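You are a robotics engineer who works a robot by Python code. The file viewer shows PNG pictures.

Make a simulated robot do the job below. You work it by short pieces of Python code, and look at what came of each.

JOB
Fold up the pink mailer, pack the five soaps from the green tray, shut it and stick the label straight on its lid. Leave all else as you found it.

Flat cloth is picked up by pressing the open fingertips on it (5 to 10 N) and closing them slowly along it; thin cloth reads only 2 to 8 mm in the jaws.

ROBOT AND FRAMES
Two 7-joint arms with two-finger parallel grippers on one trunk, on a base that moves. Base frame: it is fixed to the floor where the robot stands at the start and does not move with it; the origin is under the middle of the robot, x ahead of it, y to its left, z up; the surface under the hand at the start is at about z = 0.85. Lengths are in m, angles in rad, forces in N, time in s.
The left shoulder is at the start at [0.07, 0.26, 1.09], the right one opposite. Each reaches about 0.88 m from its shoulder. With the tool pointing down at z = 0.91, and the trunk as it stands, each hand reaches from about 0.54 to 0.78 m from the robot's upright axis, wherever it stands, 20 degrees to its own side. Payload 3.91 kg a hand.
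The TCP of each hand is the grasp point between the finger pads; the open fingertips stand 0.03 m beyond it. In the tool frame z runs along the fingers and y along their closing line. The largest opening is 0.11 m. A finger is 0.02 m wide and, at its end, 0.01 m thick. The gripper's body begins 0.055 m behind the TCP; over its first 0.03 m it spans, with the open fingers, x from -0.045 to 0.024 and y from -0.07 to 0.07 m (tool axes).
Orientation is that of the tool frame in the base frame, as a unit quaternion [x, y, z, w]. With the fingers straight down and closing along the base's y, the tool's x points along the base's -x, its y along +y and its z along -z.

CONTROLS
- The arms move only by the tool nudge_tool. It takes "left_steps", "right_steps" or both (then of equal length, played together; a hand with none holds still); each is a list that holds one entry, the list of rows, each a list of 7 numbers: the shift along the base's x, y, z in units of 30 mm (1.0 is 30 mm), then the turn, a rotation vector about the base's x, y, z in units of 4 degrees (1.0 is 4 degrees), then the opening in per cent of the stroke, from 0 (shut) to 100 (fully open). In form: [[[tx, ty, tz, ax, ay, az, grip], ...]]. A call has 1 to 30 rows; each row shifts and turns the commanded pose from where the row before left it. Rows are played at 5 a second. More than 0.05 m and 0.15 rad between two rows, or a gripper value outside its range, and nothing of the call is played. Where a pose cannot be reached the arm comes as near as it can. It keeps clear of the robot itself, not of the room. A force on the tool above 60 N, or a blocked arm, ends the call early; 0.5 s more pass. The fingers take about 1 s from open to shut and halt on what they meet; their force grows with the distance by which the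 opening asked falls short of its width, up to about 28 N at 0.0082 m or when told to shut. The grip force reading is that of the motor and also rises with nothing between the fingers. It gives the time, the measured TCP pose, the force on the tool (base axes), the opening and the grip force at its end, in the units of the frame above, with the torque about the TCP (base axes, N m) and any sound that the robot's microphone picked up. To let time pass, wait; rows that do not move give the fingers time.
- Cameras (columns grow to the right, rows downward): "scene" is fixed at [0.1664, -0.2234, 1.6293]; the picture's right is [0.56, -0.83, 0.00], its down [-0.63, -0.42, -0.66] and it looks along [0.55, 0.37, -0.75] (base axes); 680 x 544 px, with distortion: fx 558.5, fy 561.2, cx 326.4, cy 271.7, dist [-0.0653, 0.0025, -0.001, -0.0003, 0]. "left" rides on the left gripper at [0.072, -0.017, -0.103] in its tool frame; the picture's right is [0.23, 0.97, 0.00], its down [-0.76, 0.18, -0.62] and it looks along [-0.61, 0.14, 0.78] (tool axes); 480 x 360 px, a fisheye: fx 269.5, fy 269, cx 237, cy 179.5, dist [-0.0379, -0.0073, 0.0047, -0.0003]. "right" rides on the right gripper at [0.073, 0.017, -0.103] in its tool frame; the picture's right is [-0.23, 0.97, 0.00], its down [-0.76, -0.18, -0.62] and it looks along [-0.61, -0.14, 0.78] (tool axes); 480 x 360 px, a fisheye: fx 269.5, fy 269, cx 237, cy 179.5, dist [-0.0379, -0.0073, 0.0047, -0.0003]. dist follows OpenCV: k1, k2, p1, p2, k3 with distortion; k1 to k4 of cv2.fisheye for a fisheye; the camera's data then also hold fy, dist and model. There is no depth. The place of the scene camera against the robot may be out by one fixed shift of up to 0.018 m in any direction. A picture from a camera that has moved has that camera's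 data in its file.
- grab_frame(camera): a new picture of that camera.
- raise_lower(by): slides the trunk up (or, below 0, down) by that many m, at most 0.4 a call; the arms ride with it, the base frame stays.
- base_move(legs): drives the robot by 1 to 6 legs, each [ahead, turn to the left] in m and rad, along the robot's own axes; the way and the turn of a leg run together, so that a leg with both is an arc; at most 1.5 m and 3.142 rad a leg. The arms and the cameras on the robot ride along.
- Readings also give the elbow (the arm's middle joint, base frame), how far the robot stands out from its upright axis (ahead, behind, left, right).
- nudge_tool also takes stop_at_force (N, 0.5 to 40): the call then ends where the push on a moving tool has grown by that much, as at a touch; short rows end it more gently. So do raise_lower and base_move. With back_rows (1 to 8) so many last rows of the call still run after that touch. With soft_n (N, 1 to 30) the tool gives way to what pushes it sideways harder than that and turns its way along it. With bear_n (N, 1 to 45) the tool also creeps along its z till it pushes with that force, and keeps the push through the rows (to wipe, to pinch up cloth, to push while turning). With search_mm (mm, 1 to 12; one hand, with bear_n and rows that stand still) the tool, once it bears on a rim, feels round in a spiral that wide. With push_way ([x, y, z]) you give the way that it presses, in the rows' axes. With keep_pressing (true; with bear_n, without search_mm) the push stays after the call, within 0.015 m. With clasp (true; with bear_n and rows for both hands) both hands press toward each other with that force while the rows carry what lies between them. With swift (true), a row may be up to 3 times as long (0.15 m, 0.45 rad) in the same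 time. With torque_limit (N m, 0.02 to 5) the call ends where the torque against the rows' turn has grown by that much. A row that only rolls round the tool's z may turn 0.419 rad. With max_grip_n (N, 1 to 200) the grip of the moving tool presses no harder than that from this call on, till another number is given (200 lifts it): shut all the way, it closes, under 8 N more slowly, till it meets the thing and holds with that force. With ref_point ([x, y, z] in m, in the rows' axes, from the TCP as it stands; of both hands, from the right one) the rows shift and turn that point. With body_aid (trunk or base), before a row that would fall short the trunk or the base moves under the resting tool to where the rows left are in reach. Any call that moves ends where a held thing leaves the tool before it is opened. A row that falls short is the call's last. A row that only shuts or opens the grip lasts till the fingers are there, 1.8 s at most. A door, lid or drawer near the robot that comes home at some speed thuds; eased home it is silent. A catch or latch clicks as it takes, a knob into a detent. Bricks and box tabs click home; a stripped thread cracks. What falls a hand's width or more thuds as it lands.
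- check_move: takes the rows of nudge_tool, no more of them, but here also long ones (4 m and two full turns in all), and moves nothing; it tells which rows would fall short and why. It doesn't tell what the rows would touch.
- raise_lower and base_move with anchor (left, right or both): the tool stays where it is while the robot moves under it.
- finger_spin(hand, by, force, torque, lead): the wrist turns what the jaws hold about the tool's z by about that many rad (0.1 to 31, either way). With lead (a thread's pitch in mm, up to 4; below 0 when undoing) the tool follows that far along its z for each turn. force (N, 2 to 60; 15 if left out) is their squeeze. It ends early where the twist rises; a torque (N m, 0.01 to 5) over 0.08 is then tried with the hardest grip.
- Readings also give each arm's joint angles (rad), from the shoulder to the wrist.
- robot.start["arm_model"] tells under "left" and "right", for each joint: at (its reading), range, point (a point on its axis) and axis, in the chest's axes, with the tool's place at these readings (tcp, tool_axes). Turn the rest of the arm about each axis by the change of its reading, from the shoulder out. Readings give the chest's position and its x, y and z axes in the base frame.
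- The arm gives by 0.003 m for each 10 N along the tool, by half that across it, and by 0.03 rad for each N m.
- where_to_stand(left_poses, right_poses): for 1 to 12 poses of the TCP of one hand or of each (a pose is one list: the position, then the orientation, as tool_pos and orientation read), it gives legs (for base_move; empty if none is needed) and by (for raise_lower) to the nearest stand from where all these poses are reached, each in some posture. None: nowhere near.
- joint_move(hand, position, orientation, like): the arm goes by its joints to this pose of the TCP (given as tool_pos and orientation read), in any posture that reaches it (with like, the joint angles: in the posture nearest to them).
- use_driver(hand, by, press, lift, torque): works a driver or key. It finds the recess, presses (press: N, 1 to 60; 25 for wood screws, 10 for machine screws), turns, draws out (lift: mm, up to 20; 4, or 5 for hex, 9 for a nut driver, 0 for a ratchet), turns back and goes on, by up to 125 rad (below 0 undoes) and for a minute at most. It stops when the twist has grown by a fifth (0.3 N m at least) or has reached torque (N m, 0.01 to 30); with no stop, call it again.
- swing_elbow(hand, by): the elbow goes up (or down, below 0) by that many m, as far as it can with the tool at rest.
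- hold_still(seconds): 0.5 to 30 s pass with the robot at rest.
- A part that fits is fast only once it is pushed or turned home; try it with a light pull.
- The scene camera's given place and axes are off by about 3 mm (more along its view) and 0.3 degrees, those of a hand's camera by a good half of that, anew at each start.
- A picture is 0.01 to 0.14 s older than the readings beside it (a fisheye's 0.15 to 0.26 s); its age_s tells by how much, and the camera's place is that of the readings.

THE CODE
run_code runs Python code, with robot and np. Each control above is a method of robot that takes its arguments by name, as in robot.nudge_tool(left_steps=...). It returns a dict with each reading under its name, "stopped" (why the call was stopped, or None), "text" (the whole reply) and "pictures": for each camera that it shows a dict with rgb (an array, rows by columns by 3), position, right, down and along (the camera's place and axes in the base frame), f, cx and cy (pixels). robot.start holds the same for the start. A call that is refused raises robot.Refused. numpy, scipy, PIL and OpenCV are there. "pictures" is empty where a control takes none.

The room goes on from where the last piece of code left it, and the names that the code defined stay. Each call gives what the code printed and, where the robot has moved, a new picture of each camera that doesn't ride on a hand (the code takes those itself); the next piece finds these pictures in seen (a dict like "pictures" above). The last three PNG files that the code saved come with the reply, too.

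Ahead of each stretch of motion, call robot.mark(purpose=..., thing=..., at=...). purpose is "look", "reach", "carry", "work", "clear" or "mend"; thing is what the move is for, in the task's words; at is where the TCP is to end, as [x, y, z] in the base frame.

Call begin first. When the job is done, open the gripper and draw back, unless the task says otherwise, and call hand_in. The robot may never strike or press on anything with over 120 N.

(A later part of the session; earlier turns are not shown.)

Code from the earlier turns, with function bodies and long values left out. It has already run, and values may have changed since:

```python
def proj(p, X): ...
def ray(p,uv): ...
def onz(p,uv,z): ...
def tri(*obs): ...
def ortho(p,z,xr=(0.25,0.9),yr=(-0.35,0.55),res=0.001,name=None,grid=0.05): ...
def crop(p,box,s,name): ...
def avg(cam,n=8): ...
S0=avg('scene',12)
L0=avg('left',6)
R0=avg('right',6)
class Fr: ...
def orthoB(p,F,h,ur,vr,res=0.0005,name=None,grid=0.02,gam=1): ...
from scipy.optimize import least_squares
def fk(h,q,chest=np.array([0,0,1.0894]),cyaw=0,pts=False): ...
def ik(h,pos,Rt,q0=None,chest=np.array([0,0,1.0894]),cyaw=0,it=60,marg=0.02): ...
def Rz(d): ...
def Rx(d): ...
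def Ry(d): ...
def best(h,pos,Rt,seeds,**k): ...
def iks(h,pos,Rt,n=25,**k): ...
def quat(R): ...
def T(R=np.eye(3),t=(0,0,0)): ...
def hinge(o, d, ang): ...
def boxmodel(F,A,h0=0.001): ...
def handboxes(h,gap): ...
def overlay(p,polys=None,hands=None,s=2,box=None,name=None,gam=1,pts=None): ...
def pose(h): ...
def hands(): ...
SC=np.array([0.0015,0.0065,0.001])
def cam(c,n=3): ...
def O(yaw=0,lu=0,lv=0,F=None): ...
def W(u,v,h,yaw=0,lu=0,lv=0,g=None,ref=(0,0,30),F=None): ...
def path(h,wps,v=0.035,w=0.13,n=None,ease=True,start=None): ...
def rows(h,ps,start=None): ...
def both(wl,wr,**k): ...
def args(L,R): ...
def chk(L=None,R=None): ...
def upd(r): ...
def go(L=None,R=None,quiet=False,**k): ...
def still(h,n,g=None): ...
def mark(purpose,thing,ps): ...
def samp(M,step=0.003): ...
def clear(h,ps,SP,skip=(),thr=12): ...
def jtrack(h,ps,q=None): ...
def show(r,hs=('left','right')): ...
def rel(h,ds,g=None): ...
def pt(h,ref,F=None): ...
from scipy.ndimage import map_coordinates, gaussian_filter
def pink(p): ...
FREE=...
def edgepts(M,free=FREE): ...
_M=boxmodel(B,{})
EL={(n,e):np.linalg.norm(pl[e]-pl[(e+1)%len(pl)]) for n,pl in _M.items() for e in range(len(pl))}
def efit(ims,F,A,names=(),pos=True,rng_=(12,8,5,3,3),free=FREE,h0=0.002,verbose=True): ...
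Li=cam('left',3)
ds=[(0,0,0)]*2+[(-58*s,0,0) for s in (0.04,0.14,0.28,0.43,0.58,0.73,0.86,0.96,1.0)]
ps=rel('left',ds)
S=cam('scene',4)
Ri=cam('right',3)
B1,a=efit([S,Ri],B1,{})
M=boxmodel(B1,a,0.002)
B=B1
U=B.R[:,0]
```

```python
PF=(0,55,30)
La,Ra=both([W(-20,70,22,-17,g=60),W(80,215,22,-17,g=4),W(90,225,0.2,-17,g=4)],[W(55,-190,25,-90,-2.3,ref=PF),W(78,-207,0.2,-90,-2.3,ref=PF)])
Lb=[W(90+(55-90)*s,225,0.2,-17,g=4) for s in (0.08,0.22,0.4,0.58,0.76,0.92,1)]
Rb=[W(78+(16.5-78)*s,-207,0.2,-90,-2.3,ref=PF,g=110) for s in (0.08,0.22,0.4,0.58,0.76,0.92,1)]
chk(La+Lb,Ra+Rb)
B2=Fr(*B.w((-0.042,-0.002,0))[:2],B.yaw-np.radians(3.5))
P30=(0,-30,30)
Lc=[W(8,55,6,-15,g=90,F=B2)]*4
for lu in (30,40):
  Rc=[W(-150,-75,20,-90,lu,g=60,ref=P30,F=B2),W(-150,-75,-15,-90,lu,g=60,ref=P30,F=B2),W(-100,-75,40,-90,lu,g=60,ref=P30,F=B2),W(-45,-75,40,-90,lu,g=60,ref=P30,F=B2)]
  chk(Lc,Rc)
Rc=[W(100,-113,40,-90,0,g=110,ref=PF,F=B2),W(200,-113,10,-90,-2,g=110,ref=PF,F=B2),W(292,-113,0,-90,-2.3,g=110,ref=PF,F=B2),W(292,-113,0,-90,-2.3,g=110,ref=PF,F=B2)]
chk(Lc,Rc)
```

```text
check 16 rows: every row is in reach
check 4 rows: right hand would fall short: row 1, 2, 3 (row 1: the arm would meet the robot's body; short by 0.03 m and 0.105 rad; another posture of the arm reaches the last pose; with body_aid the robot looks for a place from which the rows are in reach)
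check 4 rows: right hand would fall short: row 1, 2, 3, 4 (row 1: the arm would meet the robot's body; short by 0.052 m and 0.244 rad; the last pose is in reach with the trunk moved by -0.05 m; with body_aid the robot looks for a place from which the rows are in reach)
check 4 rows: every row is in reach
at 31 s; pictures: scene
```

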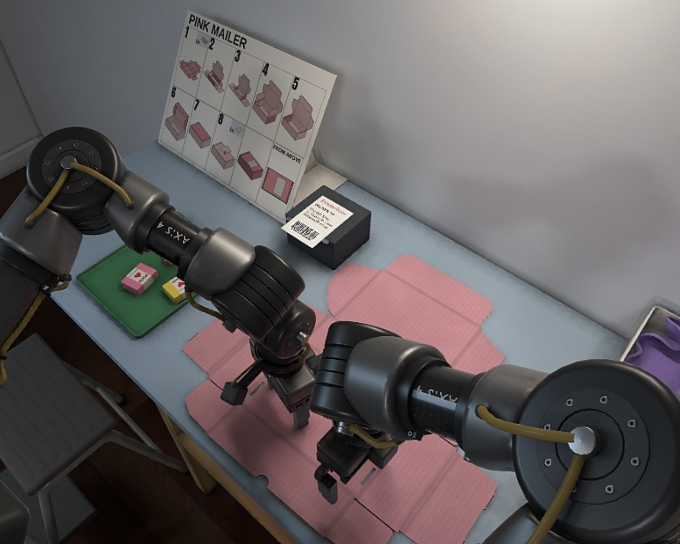

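```python
for yaw in(-90,-60,0):
 for v in(-60,-100):
  for lu,lv in((15,0),(20,0),(25,0),(25,-20),(25,20),(30,-20)):
    ref=(0,-25,30) if yaw<-30 else (-10,0,30); g=50 if yaw<-30 else 4
    Rc=[W(-152,v,20,yaw,lu,lv,g=g,ref=ref,F=B2),W(-150,v,-18,yaw,lu,lv,g=g,ref=ref,F=B2),W(-110,v,30,yaw,lu,lv,g=g,ref=ref,F=B2),W(-55,v,42,yaw,lu,lv,g=g,ref=ref,F=B2)]
    t=robot.check_move(**args(Lc,Rc))['text']; print(yaw,v,lu,lv,t[:170].replace('right hand would fall short:',''))
```

```text
-90 -60 15 0 every row is in reach
-90 -60 20 0 every row is in reach
-90 -60 25 0  row 1 (row 1: the arm would meet the robot's body; short by 0.023 m and 0.07 rad; another posture of the arm reaches the last pose; with body
-90 -60 25 -20  row 1, 2, 3, 4 (row 1: joint 4 at its end (1 is at the shoulder); short by 0.054 m and 0.192 rad; another posture of the arm reaches the last
-90 -60 25 20  row 1, 2, 3 (row 1: the arm would meet the robot's body; short by 0.025 m and 0.087 rad; the last pose is in reach with the trunk moved by 0.
-90 -60 30 -20  row 1, 2, 3, 4 (row 1: joint 4 at its end (1 is at the shoulder); short by 0.06 m and 0.227 rad; the last pose is in reach with the trunk mov
-90 -100 15 0  row 1, 2 (row 1: the arm would meet the robot's body; short by 0.014 m and 0.017 rad; another posture of the arm reaches the last pose; with 
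-90 -100 20 0  row 1, 2, 3 (row 1: joint 4 at its end (1 is at the shoulder); short by 0.026 m and 0.052 rad; another posture of the arm reaches the last po
-90 -100 25 0  row 1, 2, 3 (row 1: the arm would meet the robot's body; short by 0.037 m and 0.105 rad; another posture of the arm reaches the last pose; wi
-90 -100 25 -20  row 1, 2, 3, 4 (row 1: joint 4 at its end (1 is at the shoulder); short by 0.065 m and 0.227 rad; the last pose is in reach with the trunk mo
-90 -100 25 20  row 1, 2, 3 (row 1: the arm would meet the robot's body; short by 0.01 m and 0.035 rad; the last pose is in reach with the trunk moved by -0.
-90 -100 30 -20  row 1, 2, 3, 4 (row 1: joint 4 at its end (1 is at the shoulder); short by 0.071 m and 0.279 rad; the last pose is in reach with the trunk mo
-60 -60 15 0 every row is in reach
-60 -60 20 0 every row is in reach
-60 -60 25 0  row 2 (row 2: the arm would meet the robot's body; short by 0.019 m and 0.0 rad; another posture of the arm reaches the last pose; with body_
-60 -60 25 -20  row 1, 2, 3, 4 (row 1: joint 4 at its end (1 is at the shoulder); short by 0.051 m and 0.244 rad; another posture of the arm reaches the last
-60 -60 25 20  row 1, 2, 3, 4 (row 1: the arm would meet the robot's body; short by 0.031 m and 0.14 rad; the last pose is in reach with the trunk moved by 
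-60 -60 30 -20  row 1, 2, 3, 4 (row 1: joint 4 at its end (1 is at the shoulder); short by 0.059 m and 0.314 rad; another posture of the arm reaches the last
-60 -100 15 0  row 1, 2 (row 1: the arm would meet the robot's body; short by 0.003 m and 0.017 rad; another posture of the arm reaches the last pose; with 
-60 -100 20 0  row 1, 2, 3 (row 1: the arm would meet the robot's body; short by 0.018 m and 0.07 rad; another posture of the arm reaches the last pose; wit
-60 -100 25 0  row 1, 2, 3 (row 1: joint 4 at its end (1 is at the shoulder); short by 0.029 m and 0.122 rad; another posture of the arm reaches the last po
-60 -100 25 -20  row 1, 2, 3, 4 (row 1: joint 4 at its end (1 is at the shoulder); short by 0.066 m and 0.349 rad; the last pose is in reach with the trunk mo
-60 -100 25 20  row 1, 2, 3 (row 1: the arm would meet the robot's body; short by 0.02 m and 0.087 rad; the last pose is in reach with the trunk moved by -0.
-60 -100 30 -20  row 1, 2, 3, 4 (row 1: joint 4 at its end (1 is at the shoulder); short by 0.072 m and 0.401 rad; the last pose is in reach with the trunk mo
0 -60 15 0 every row is in reach
0 -60 20 0  row 1, 2 (row 1: the arm would meet the robot's body; short by 0.011 m and 0.087 rad; another posture of the arm reaches the last pose; with 
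0 -60 25 0  row 1, 2, 3 (row 1: the arm would meet the robot's body; short by 0.027 m and 0.244 rad; another posture of the arm reaches the last pose; wi
0 -60 25 -20  row 1, 2, 3, 4 (row 1: joint 4 at its end (1 is at the shoulder); short by 0.076 m and 0.716 rad; the last pose is in reach with the trunk mo
0 -60 25 20  row 1, 2, 3, 4 (row 1: the arm would meet the robot's body; short by 0.039 m and 0.332 rad; the last pose is in reach with the trunk moved by
0 -60 30 -20  row 1, 2, 3, 4 (row 1: the arm would meet the robot's body; short by 0.081 m and 0.768 rad; the last pose is in reach with the trunk moved by
0 -100 15 0  row 1, 2, 3 (row 1: joint 4 at its end (1 is at the shoulder); short by 0.036 m and 0.314 rad; another posture of the arm reaches the last po
0 -100 20 0  row 1, 2, 3, 4 (row 1: the arm would meet the robot's body; short by 0.045 m and 0.401 rad; another posture of the arm reaches the last pose;
0 -100 25 0  row 1, 2, 3, 4 (row 1: the arm would meet the robot's body; short by 0.053 m and 0.471 rad; another posture of the arm reaches the last pose;
0 -100 25 -20  row 1, 2, 3, 4 (row 1: joint 4 at its end (1 is at the shoulder); short by 0.088 m and 0.838 rad; the last pose is in reach with the trunk mo
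0 -100 25 20  row 1, 2, 3 (row 1: the arm would meet the robot's body; short by 0.027 m and 0.227 rad; the last pose is in reach with the trunk moved by -0
0 -100 30 -20  row 1, 2, 3, 4 (row 1: joint 4 at its end (1 is at the shoulder); short by 0.093 m and 0.89 rad; the last pose is in reach with the trunk mov
at 31 s; pictures: scene
```

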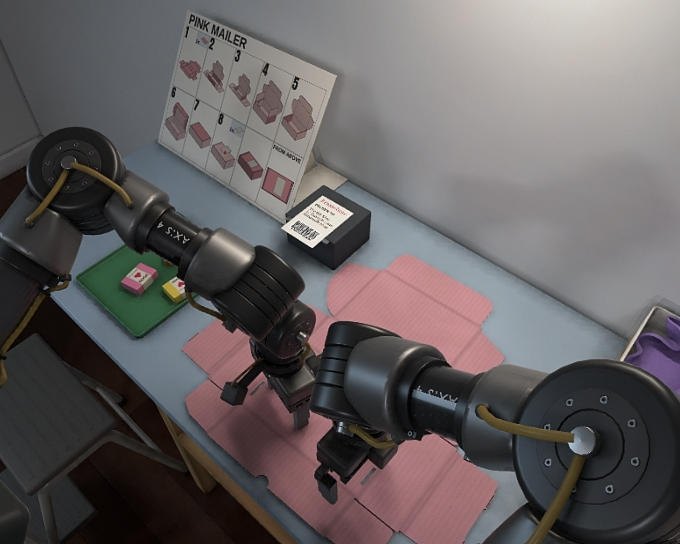

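```python
mark('reach','pink mailer (back edges of its side panels)',Ra)
r=go(La,Ra)
```

```text
L tip[ 88.8 224.4   1.2] yaw -16.8 lu -0.0 lv -0.0 gap 4.0 gf 0.1 F[-1.1 -1.4  4.5] T[0.03 0.02 0.01] q[ 1.96  0.32 -2.18  1.39 -1.16  0.44  2.23]
R tip[  21.8 -207.7    2.5] yaw -90.1 lu -2.0 lv -0.1 gap 110.0 gf 0.0 F[ 0.4 -0.2  0.1] T[ 0.03 -0.01  0.  ] q[ 2.07  0.42 -2.17  1.91 -1.07  0.34 -1.61]
t 34.1 chest z 1.0907
at 34 s; pictures: scene
```

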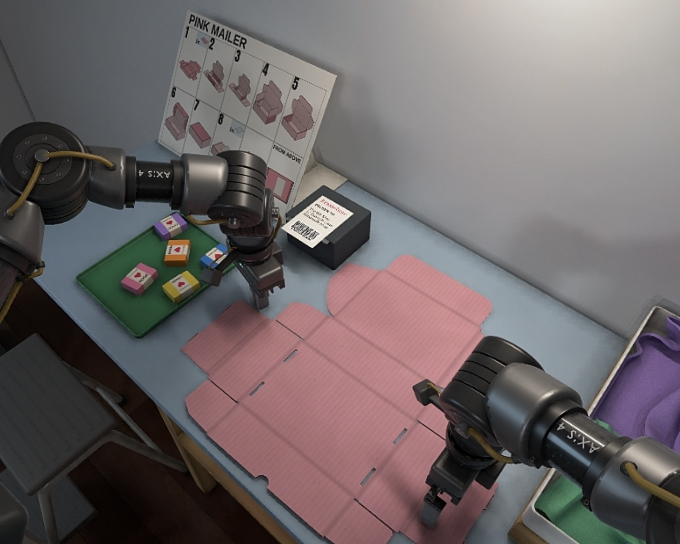

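```python
S1=cam('scene',8)
ss=(0.08,0.22,0.4,0.58,0.76,0.92,1)
Lb=rel('left',[(-34*s,0,0.8) for s in ss]); Rb=rel('right',[(-60.5*s,0,-0.7) for s in ss])
mark('carry','pink mailer',Rb)
r=go(Lb,Rb)
S=cam('scene',4); Ri=cam('right',3); Li=cam('left',3)
efit([S],B2,{}); efit([Ri],B2,{}); efit([Li],B2,{})
B1,a=efit([S,Ri,Li],B2,{})
M=boxmodel(B1,a,0.002)
overlay(S,M,None,3.2,(130,230,540,544),'a.png'); overlay(Ri,M,None,2.6,None,'c.png');
```

```text
L tip[ 56.  224.8  -0.8] yaw -16.8 lu -0.0 lv -0.0 gap 4.0 gf 0.2 F[2.8 0.1 4.2] T[ 0.02 -0.1   0.02] q[ 1.97  0.39 -2.13  1.57 -1.17  0.37  2.32]
R tip[ -37.7 -207.     1.6] yaw -90.1 lu -2.0 lv -0.1 gap 109.7 gf 0.0 F[-0.  -0.5  0.9] T[ 0.01 -0.11  0.01] q[ 2.08  0.46 -2.12  2.15 -1.07  0.26 -1.42]
t 35.9 chest z 1.0907
fit [2.76 6.04 0.31] n [119] rms 0.26 -> [0.4583 0.0127 0.85  ] -9.2
fit [ 1.86  6.88 -0.04] n [38] rms 0.24 -> [0.4574 0.0136 0.85  ] -9.55
fit [ 1.71  6.24 -0.12] n [22] rms 0.27 -> [0.4572 0.0129 0.85  ] -9.64
fit [ 1.97  6.61 -0.01] n [118, 39, 23] rms 0.5 -> [0.4575 0.0133 0.85  ] -9.52
at 36 s; pictures: scene, a.png, c.png
```

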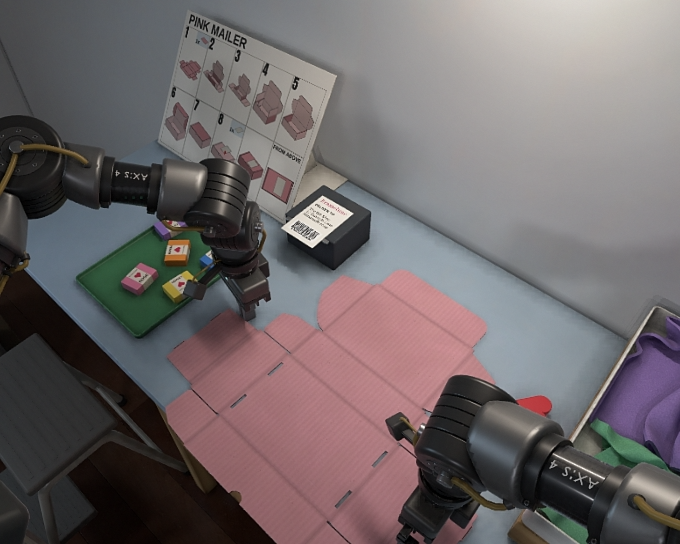

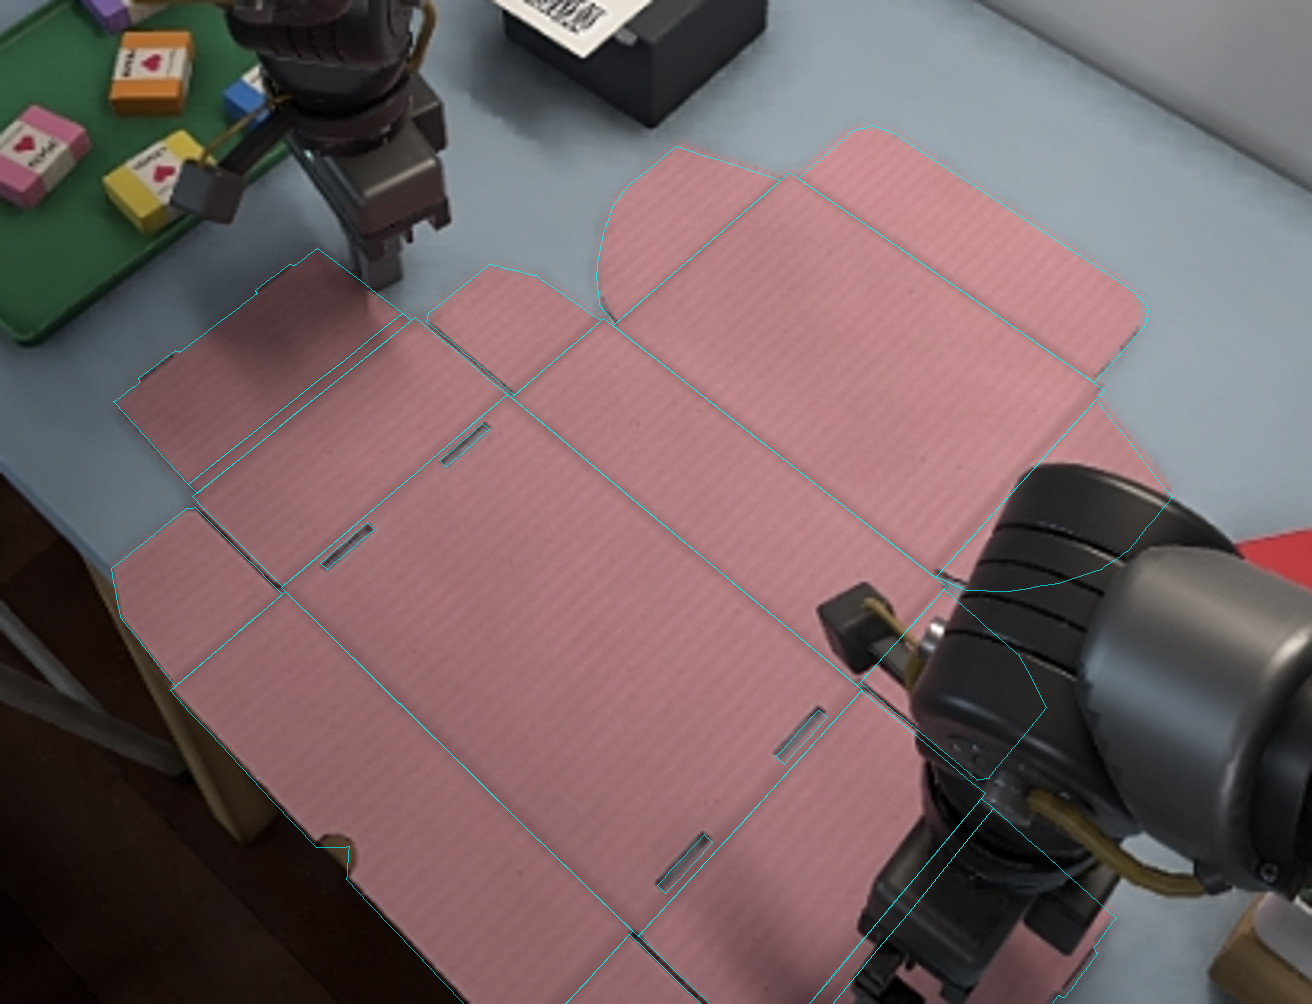

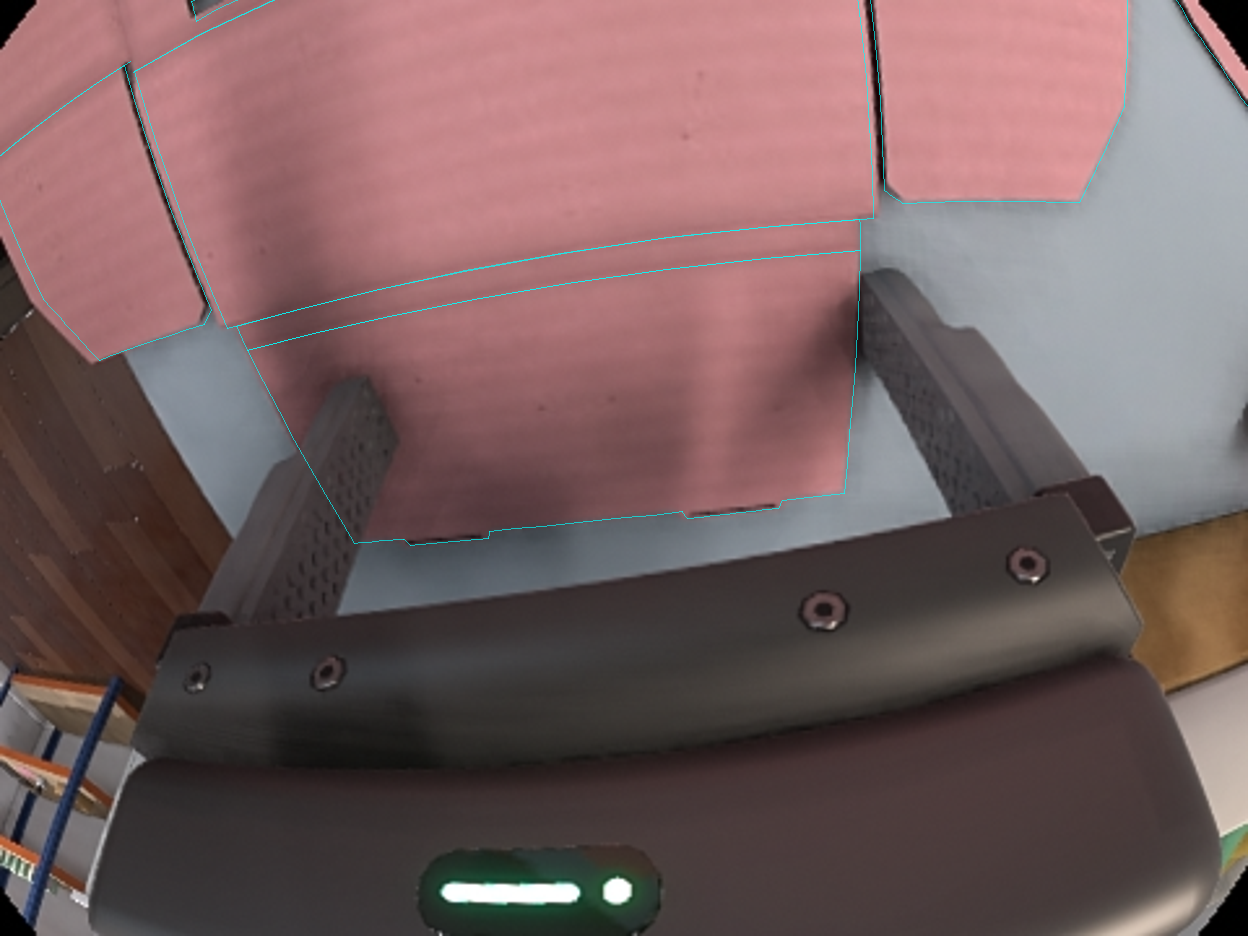

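```python
B=B1; U=B.R[:,0]; V=B.R[:,1]; M=boxmodel(B,{},0.001)
def hh_clear(Lp,Rp):
    out=[]
    for (p,R,g),(q,Q,k) in zip(Lp,Rp):
        best=(1e9,)
        for bn,a,b,c in handboxes('right',k/1000):
            X=np.array([[x,y,z] for x in np.linspace(*a,5) for y in np.linspace(*b,5) for z in np.linspace(*c,6)])@Q.T+q
            Xl=(X-p)@R
            for bm,a2,b2,c2 in handboxes('left',g/1000):
                lo=np.array([a2[0],b2[0],c2[0]]);hi=np.array([a2[1],b2[1],c2[1]])
                d=np.linalg.norm(np.maximum(np.maximum(lo-Xl,Xl-hi),0),axis=1).min()*1000
                if d<best[0]: best=(round(d,1),bm,bn)
        out.append(best)
    return min(out)
g=84; lam=22; vR=-66
La,Ra=both([W(85,205,22,-17,g=15),W(14,75,22,-15,g=90),W(10,58,6,-15,g=90)],
           [W(-20,-185,25,-90,0,g=110,ref=(0,-55,30)),W(-148,-75,18,-90,lam,g=g,ref=(0,-g/2,30)),W(-149,vR,-17,-90,lam,g=g,ref=(0,-g/2,30))])
def farc(ths,g=g,lam=lam):
    out=[]
    for th in ths:
        a=np.radians(th)
        if th<=90-lam:
            rr=68.5-3*min(1,(90-lam-th)/30); out.append(W(-74.5-rr*np.cos(a)-1*np.sin(a),vR,1+rr*np.sin(a)-1*np.cos(a),-90,lam,g=g,ref=(0,-g/2,12)))
        else:
            rr=50.5+min(4,(th-68)/6); out.append(W(-74.5-rr*np.cos(a)-1*np.sin(a),vR,1+rr*np.sin(a)-1*np.cos(a),-90,lam,g=g,ref=(0,-g/2,30)))
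    return out
Rb=farc([0,4,10,17,25,34,44,54,64,74,84,94,101,104,115,125])
chk(La,Ra); chk([La[-1]]*(len(Rb)+1),[Ra[-1]]+Rb)
print(hh_clear(La,Ra),hh_clear([La[-1]]*len(Rb),Rb),clear('right',Ra[2:],samp(M),thr=6))
print([ (B.l(p+R@np.array([0,-g/2000,0.03]))*1000).round(0).tolist() for p,R,_ in Rb[:7]])
```

```text
check 10 rows: every row is in reach
check 17 rows: every row is in reach
(np.float64(31.5), 'cam', 'cam') (np.float64(0.0), 'wrist', 'cam') {}
[[-133.0, -66.0, -17.0], [-133.0, -66.0, -12.0], [-132.0, -66.0, -5.0], [-131.0, -66.0, 3.0], [-128.0, -66.0, 11.0], [-123.0, -66.0, 20.0], [-116.0, -66.0, 30.0]]
at 36 s; pictures: scene
```

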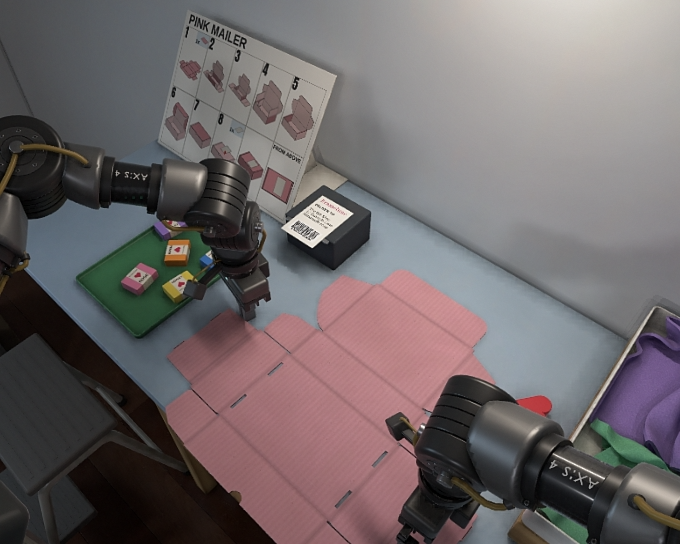

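```python
mark('reach','front wall of the pink mailer',Ra)
r=go(La,Ra,quiet=True)
robot.mark(purpose='work',thing='pink mailer (hold the base down)',at=list(map(float,pose('left')[0]-[0,0,0.004])))
r=go(L=still('left',6),bear_n=30,keep_pressing=True)
Ri=cam('right',3); S=cam('scene',3)
efit([Ri],B,{}); efit([S],B,{})
overlay(Ri,M,hands()[1:],2.6,None,'c.png');
```

```text
L tip[ 9.2 58.7  2.8] yaw -15.0 lu 0.5 lv 0.0 gap 89.8 gf 0.1 F[-1.2  4.2 30.9] T[-0.01  0.19 -0.05] q[ 1.96  0.16 -1.94  1.86 -1.17  0.28  2.83]
R tip[-112.7  -65.5    0.7] yaw -89.8 lu 21.8 lv 0.4 gap 83.9 gf 0.1 F[-0.5  0.8  0.4] T[0.05 0.01 0.01] q[ 2.2  -0.31 -1.9   2.44 -1.14 -0.08 -0.31]
  | left_mean force: [0.34, 2.29, 19.88]
  | left_still pressing with: 30
  | right_mean force: [-0.04, 0.34, -0.26]
t 40.2 chest z 1.0882
fit [-2.27 -0.33  0.26] n [29] rms 0.22 -> [0.4552 0.013  0.85  ] -9.26
fit [-0.02  0.06  0.38] n [121] rms 0.25 -> [0.4575 0.0134 0.85  ] -9.14
at 40 s; pictures: scene, c.png
```

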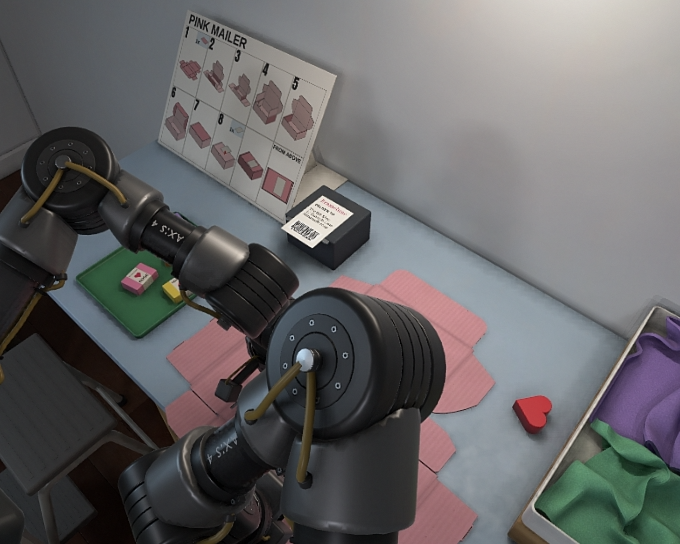

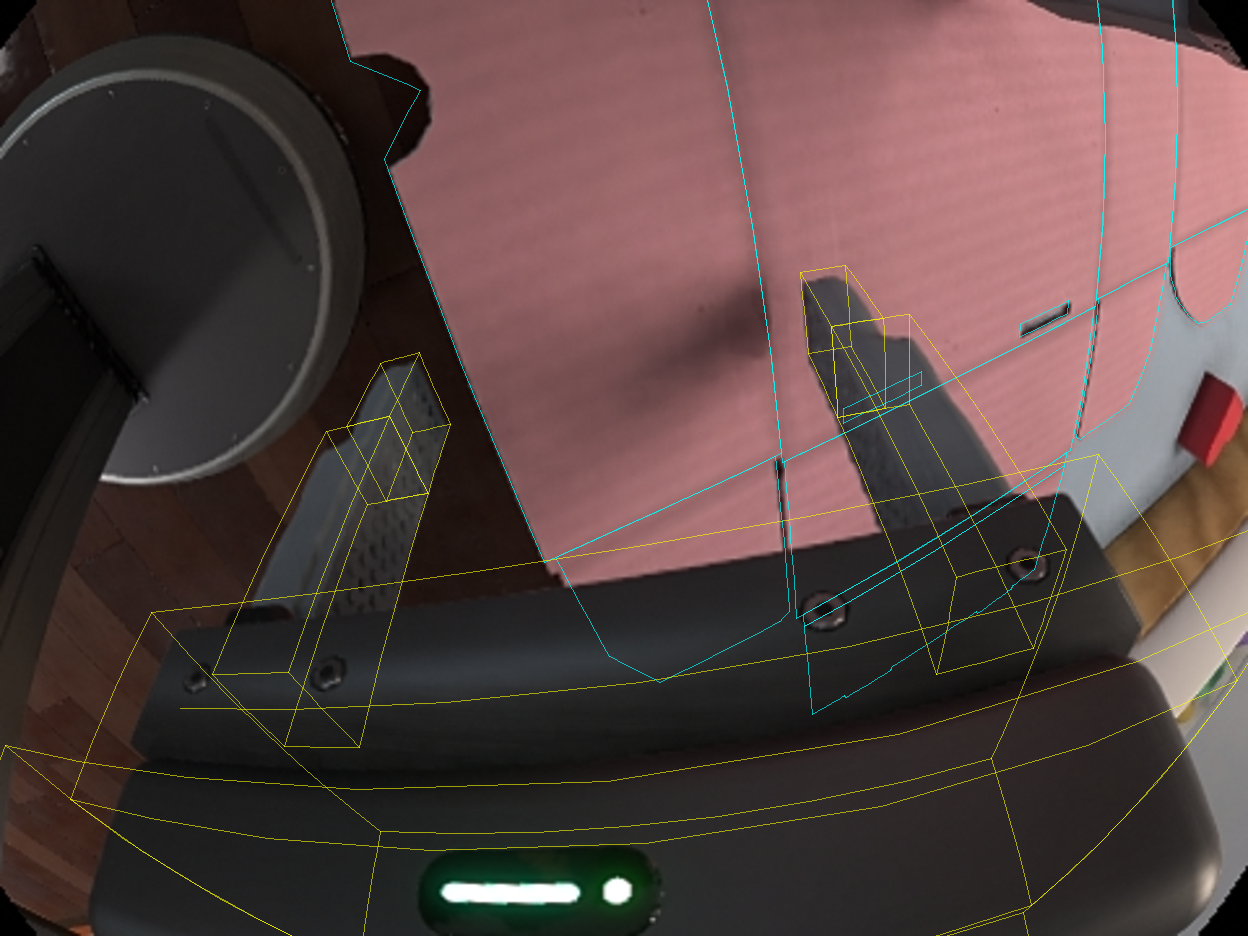

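```python
ps=[W(-141,vR,-17,-90,lam,g=g,ref=(0,-g/2,30))]+farc([0,4,10,17,24,30,34,34,34,34])
mark('work','front wall of the pink mailer',ps)
r=go(R=ps)
Ri=cam('right',3)
overlay(Ri,boxmodel(B,dict(f=34)),None,2.6,None,'c.png');
```

```text
L tip[ 9.1 58.6  2.8] yaw -15.1 lu 0.1 lv -0.1 gap 89.8 gf 0.1 F[ 1.2  3.6 29.5] T[ 0.06  0.07 -0.03] q[ 1.96  0.16 -1.94  1.85 -1.18  0.29  2.83]
R tip[-84.5 -66.7  34.9] yaw -90.0 lu 22.0 lv -0.3 gap 84.7 gf 1.8 F[-4.  -1.1 -3.2] T[ 0.   -0.02  0.02] q[ 2.26 -0.18 -1.88  2.4  -1.13 -0.   -0.47]
  | left_mean force: [0.98, 3.7, 30.15]
  | left_still pressing with: 30
  | right_mean force: [-3.64, -0.2, -2.48]
t 42.5 chest z 1.0886
at 43 s; pictures: scene, c.png
```

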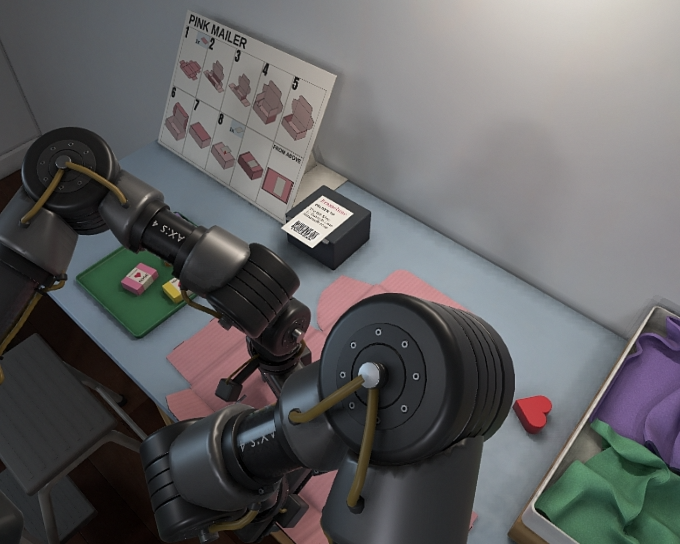

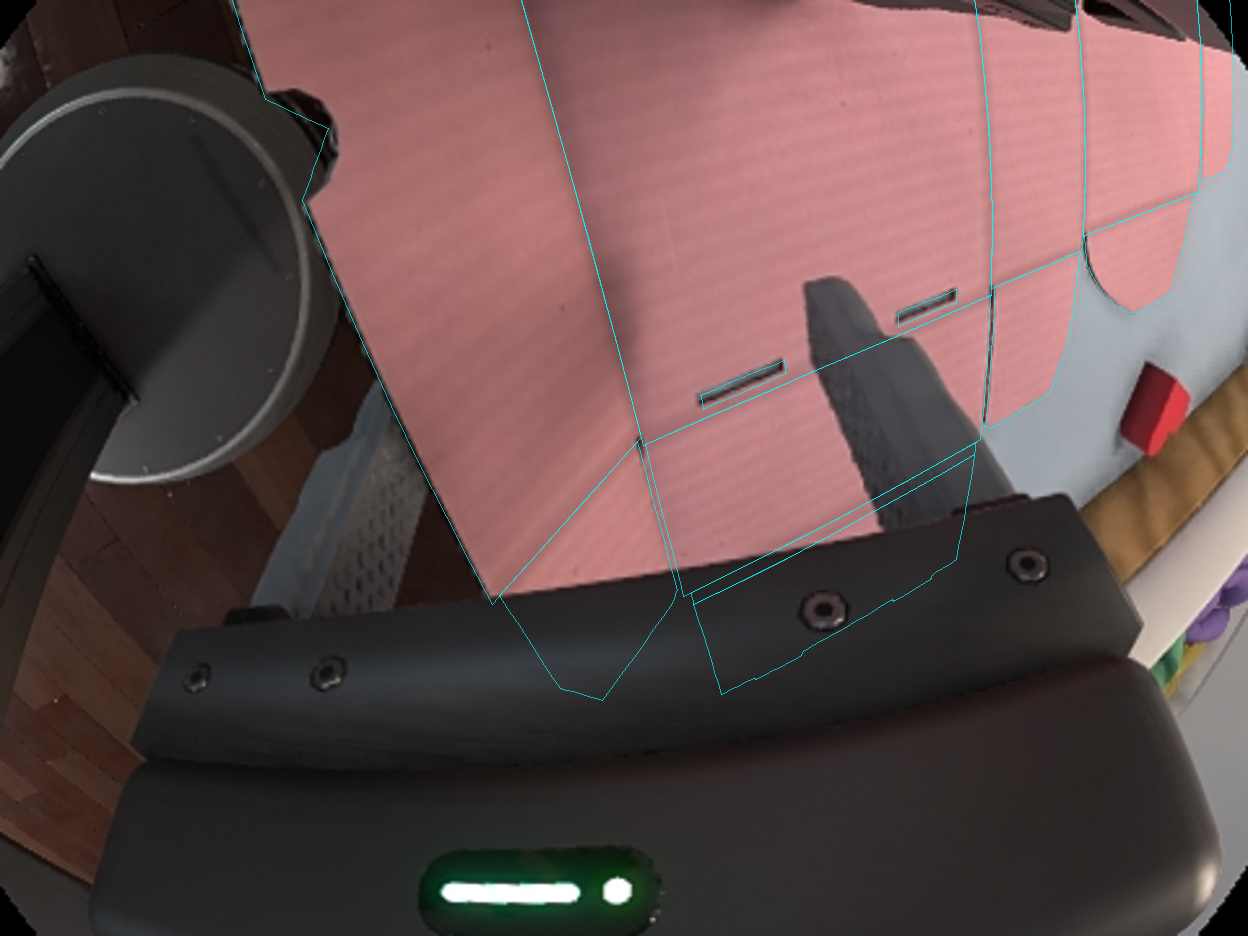

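```python
ps=farc([39,47,56,66,76,85,93,98,100,100,100])
r=go(R=ps)
Ri=cam('right',3); Li=cam('left',3)
overlay(Ri,boxmodel(B,dict(f=100)),None,2.6,None,'b.png');
print(pt('right',(0,-g/2,30)))
```

```text
L tip[ 9.3 58.5  2.8] yaw -14.8 lu 0.2 lv -0.1 gap 89.8 gf 0.0 F[ 0.3  2.4 29.8] T[0.1  0.09 0.04] q[ 1.96  0.16 -1.94  1.85 -1.18  0.29  2.83]
R tip[-28.  -66.1  70.5] yaw -89.9 lu 21.8 lv 0.1 gap 84.7 gf 1.4 F[-4.2 -0.6 -0.6] T[-0.04  0.14  0.03] q[ 2.29 -0.04 -1.91  2.25 -1.14  0.1  -0.75]
  | left_mean force: [1.27, 2.88, 29.41]
  | left_still pressing with: 30
  | right_mean force: [-3.9, 0.27, -0.46]
t 44.8 chest z 1.0886
[-66.99822515 -66.15974226  54.96154865]
at 45 s; pictures: scene, b.png
```

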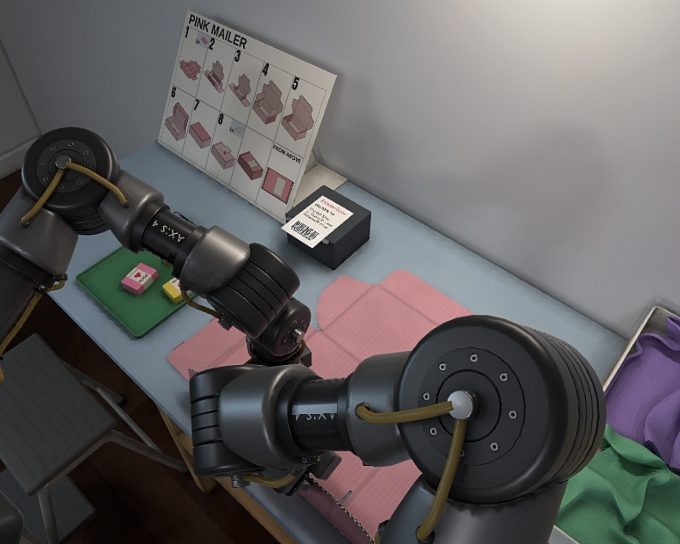

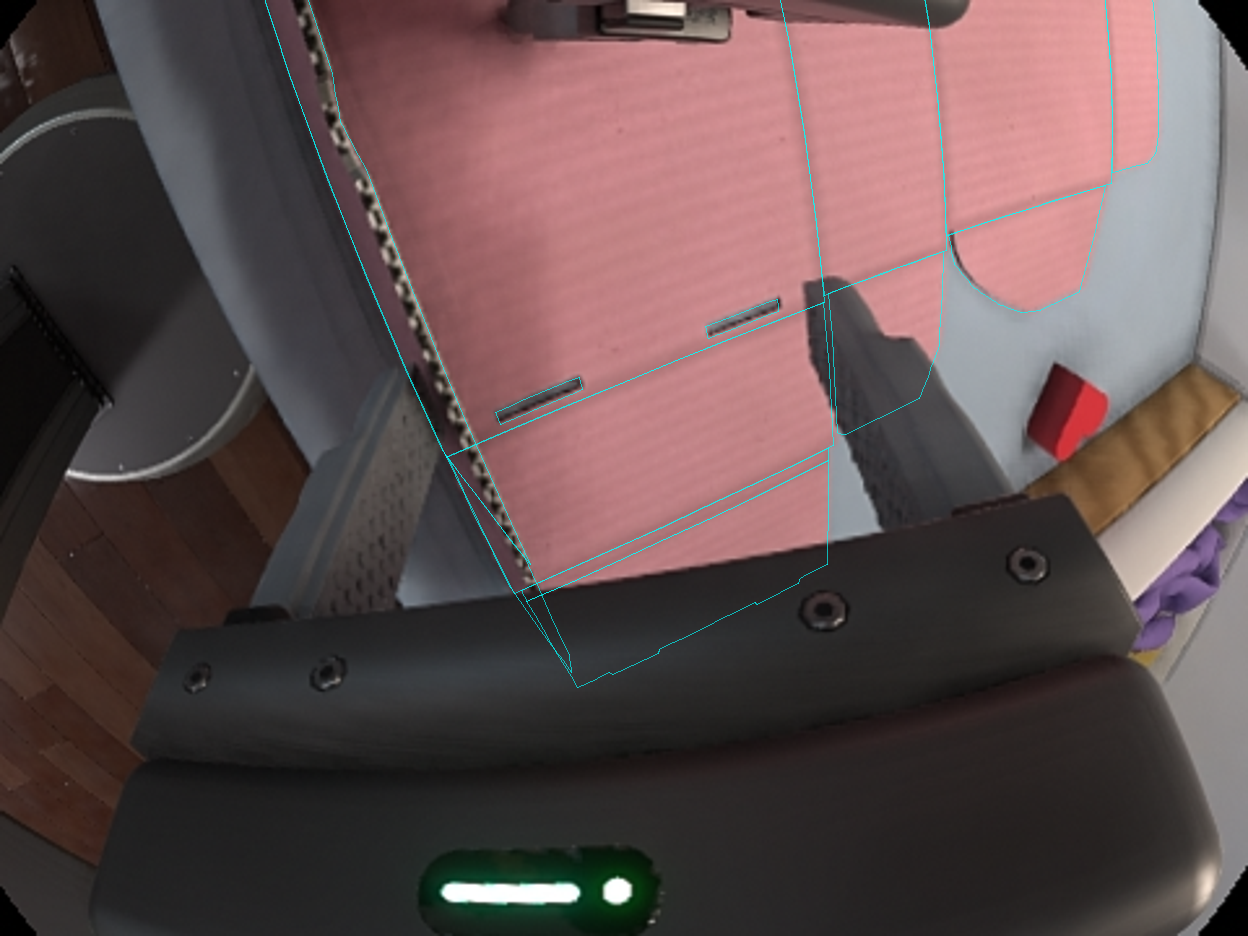

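```python
ps=farc([95,87,79,76,76,76])
r=go(R=ps)
Ri=cam('right',3); Li=cam('left',3); S=cam('scene',3)
I=overlay(Ri,{f'{a}':boxmodel(B,dict(f=a))['f'] for a in (70,80,90)},None,2.6,None,'b.png');
overlay(Li,{f'{a}':boxmodel(B,dict(f=a))['f'] for a in (70,80,90)},None,2.6,None,'c.png');
```

```text
L tip[ 9.3 58.5  2.8] yaw -14.8 lu 0.2 lv -0.1 gap 89.8 gf 0.0 F[ 0.7  2.5 30. ] T[0.04 0.07 0.09] q[ 1.96  0.16 -1.94  1.85 -1.18  0.29  2.83]
R tip[-47.8 -65.8  68.1] yaw -90.1 lu 22.1 lv -0.4 gap 84.1 gf 1.5 F[-1.8 -0.1  0.6] T[0.02 0.08 0.  ] q[ 2.3  -0.07 -1.88  2.31 -1.14  0.08 -0.65]
  | left_mean force: [0.79, 2.57, 29.43]
  | left_still pressing with: 30
  | right_mean force: [-2.11, 0.4, 0.95]
t 46.1 chest z 1.0886
at 46 s; pictures: scene, b.png, c.png
```

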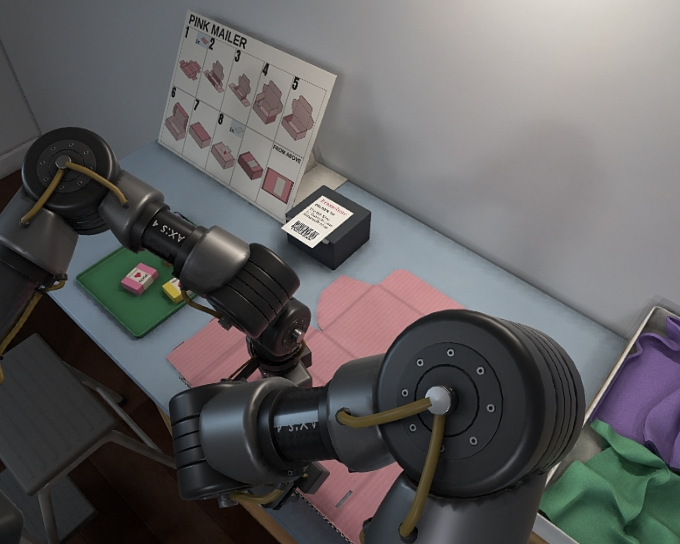

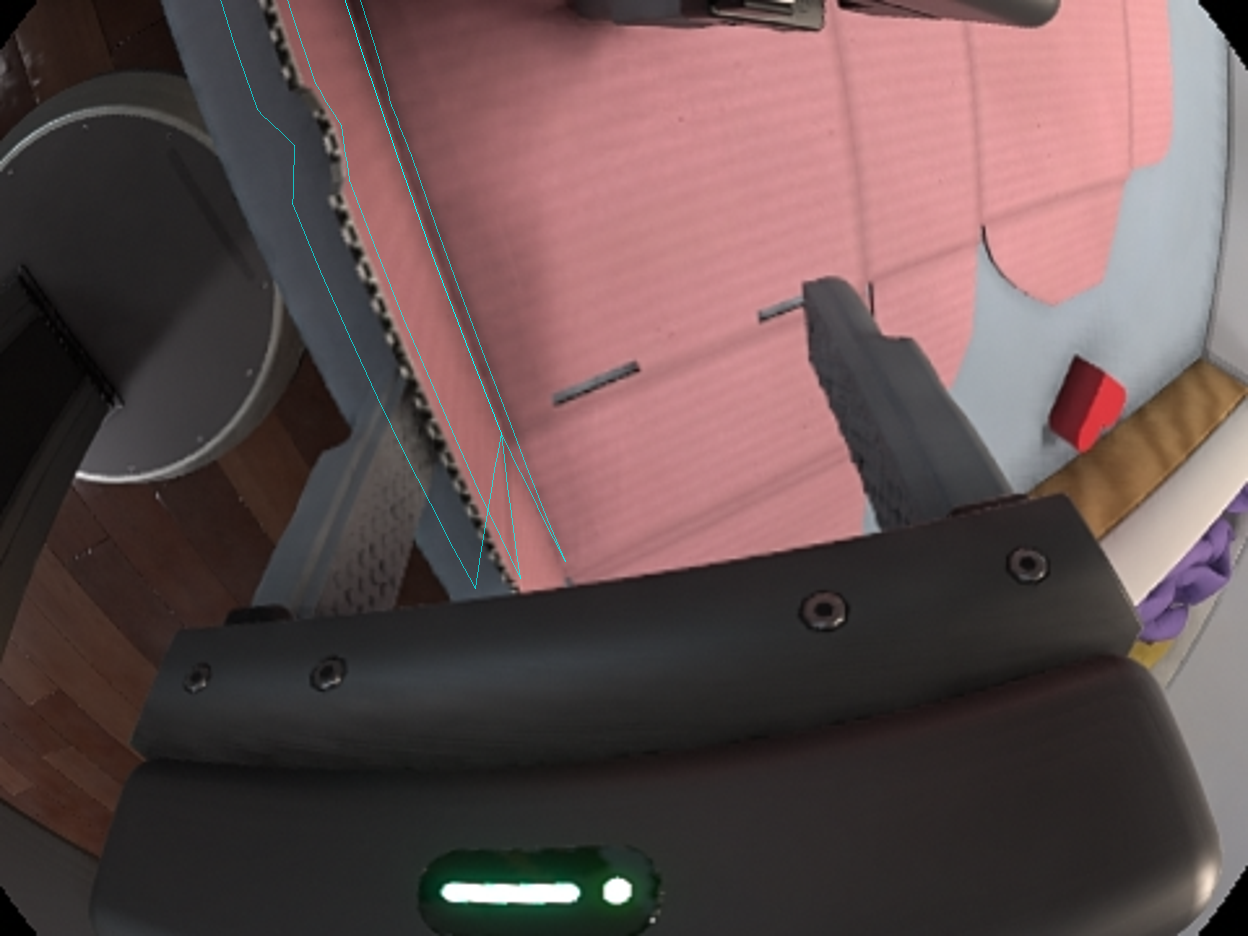

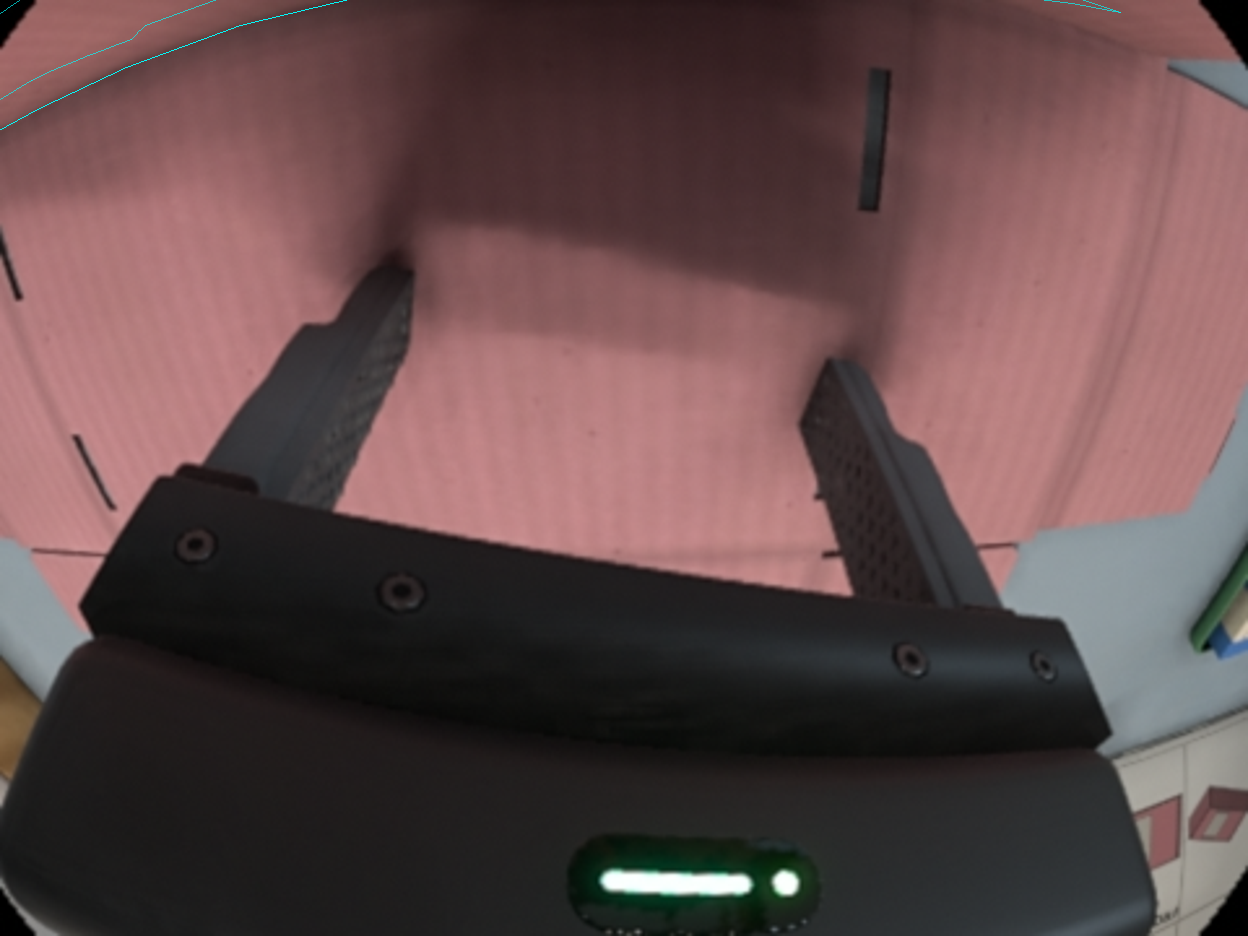

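```python
def farc2(tg):
    out=[]
    for th,g in tg: out+=farc([th],g=g)
    return out
ps=farc2([(80,78),(88,64),(98,50),(108,38),(118,30),(127,30),(134,30),(138,30),(138,30),(138,30)])
back=farc2([(133,30),(122,30),(110,30),(98,30),(89,30),(86,30),(86,30),(86,30),(86,30)])
chk(R=ps+back); Ls=[(*pose('left'),90)]
print(hh_clear(Ls*len(ps),ps), clear('left',Ls,samp(boxmodel(B,dict(f=140))),skip=('base','sL')))
r=go(R=ps)
Ri=cam('right',3); overlay(Ri,{f'{a}':boxmodel(B,dict(f=a))['f'] for a in (128,138,148)},None,2.6,None,'a.png');
r=go(R=back)
Ri=cam('right',3)
overlay(Ri,{f'{a}':boxmodel(B,dict(f=a))['f'] for a in (80,90,100)},None,2.6,None,'b.png');
```

```text
check 19 rows: every row is in reach
(np.float64(0.0), 'wrist', 'cam') {('f', 'fin'): (np.float64(7.8), 0)}
L tip[ 9.3 58.5  2.8] yaw -14.8 lu 0.2 lv -0.1 gap 89.8 gf 0.1 F[ 1.6  2.6 28.6] T[0.07 0.1  0.03] q[ 1.96  0.16 -1.94  1.85 -1.18  0.29  2.83]
R tip[-20.5 -64.8  44.8] yaw -90.1 lu 22.1 lv 0.3 gap 29.9 gf 0.7 F[-3.6 -0.7  6.4] T[0.01 0.14 0.  ] q[ 2.22 -0.06 -1.95  2.24 -1.14  0.02 -0.74]
  | left_mean force: [2.18, 3.0, 29.06]
  | left_still pressing with: 30
  | right_mean force: [-3.6, 0.21, 6.1]
t 48.4 chest z 1.0891
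L tip[ 9.3 58.5  2.8] yaw -14.8 lu 0.1 lv -0.1 gap 89.8 gf 0.1 F[ 0.4  2.7 29.5] T[0.03 0.05 0.07] q[ 1.96  0.16 -1.94  1.85 -1.18  0.29  2.83]
R tip[-64.4 -66.3  58. ] yaw -90.2 lu 22.1 lv -0.2 gap 29.9 gf 0.8 F[-2.2  0.1  1.5] T[0.02 0.04 0.03] q[ 2.29 -0.11 -1.87  2.35 -1.14  0.06 -0.58]
  | left_mean force: [0.87, 2.85, 29.75]
  | left_still pressing with: 30
  | right_mean force: [-0.87, -0.06, 0.46]
t 51.2 chest z 1.0888
at 51 s; pictures: scene, a.png, b.png
```

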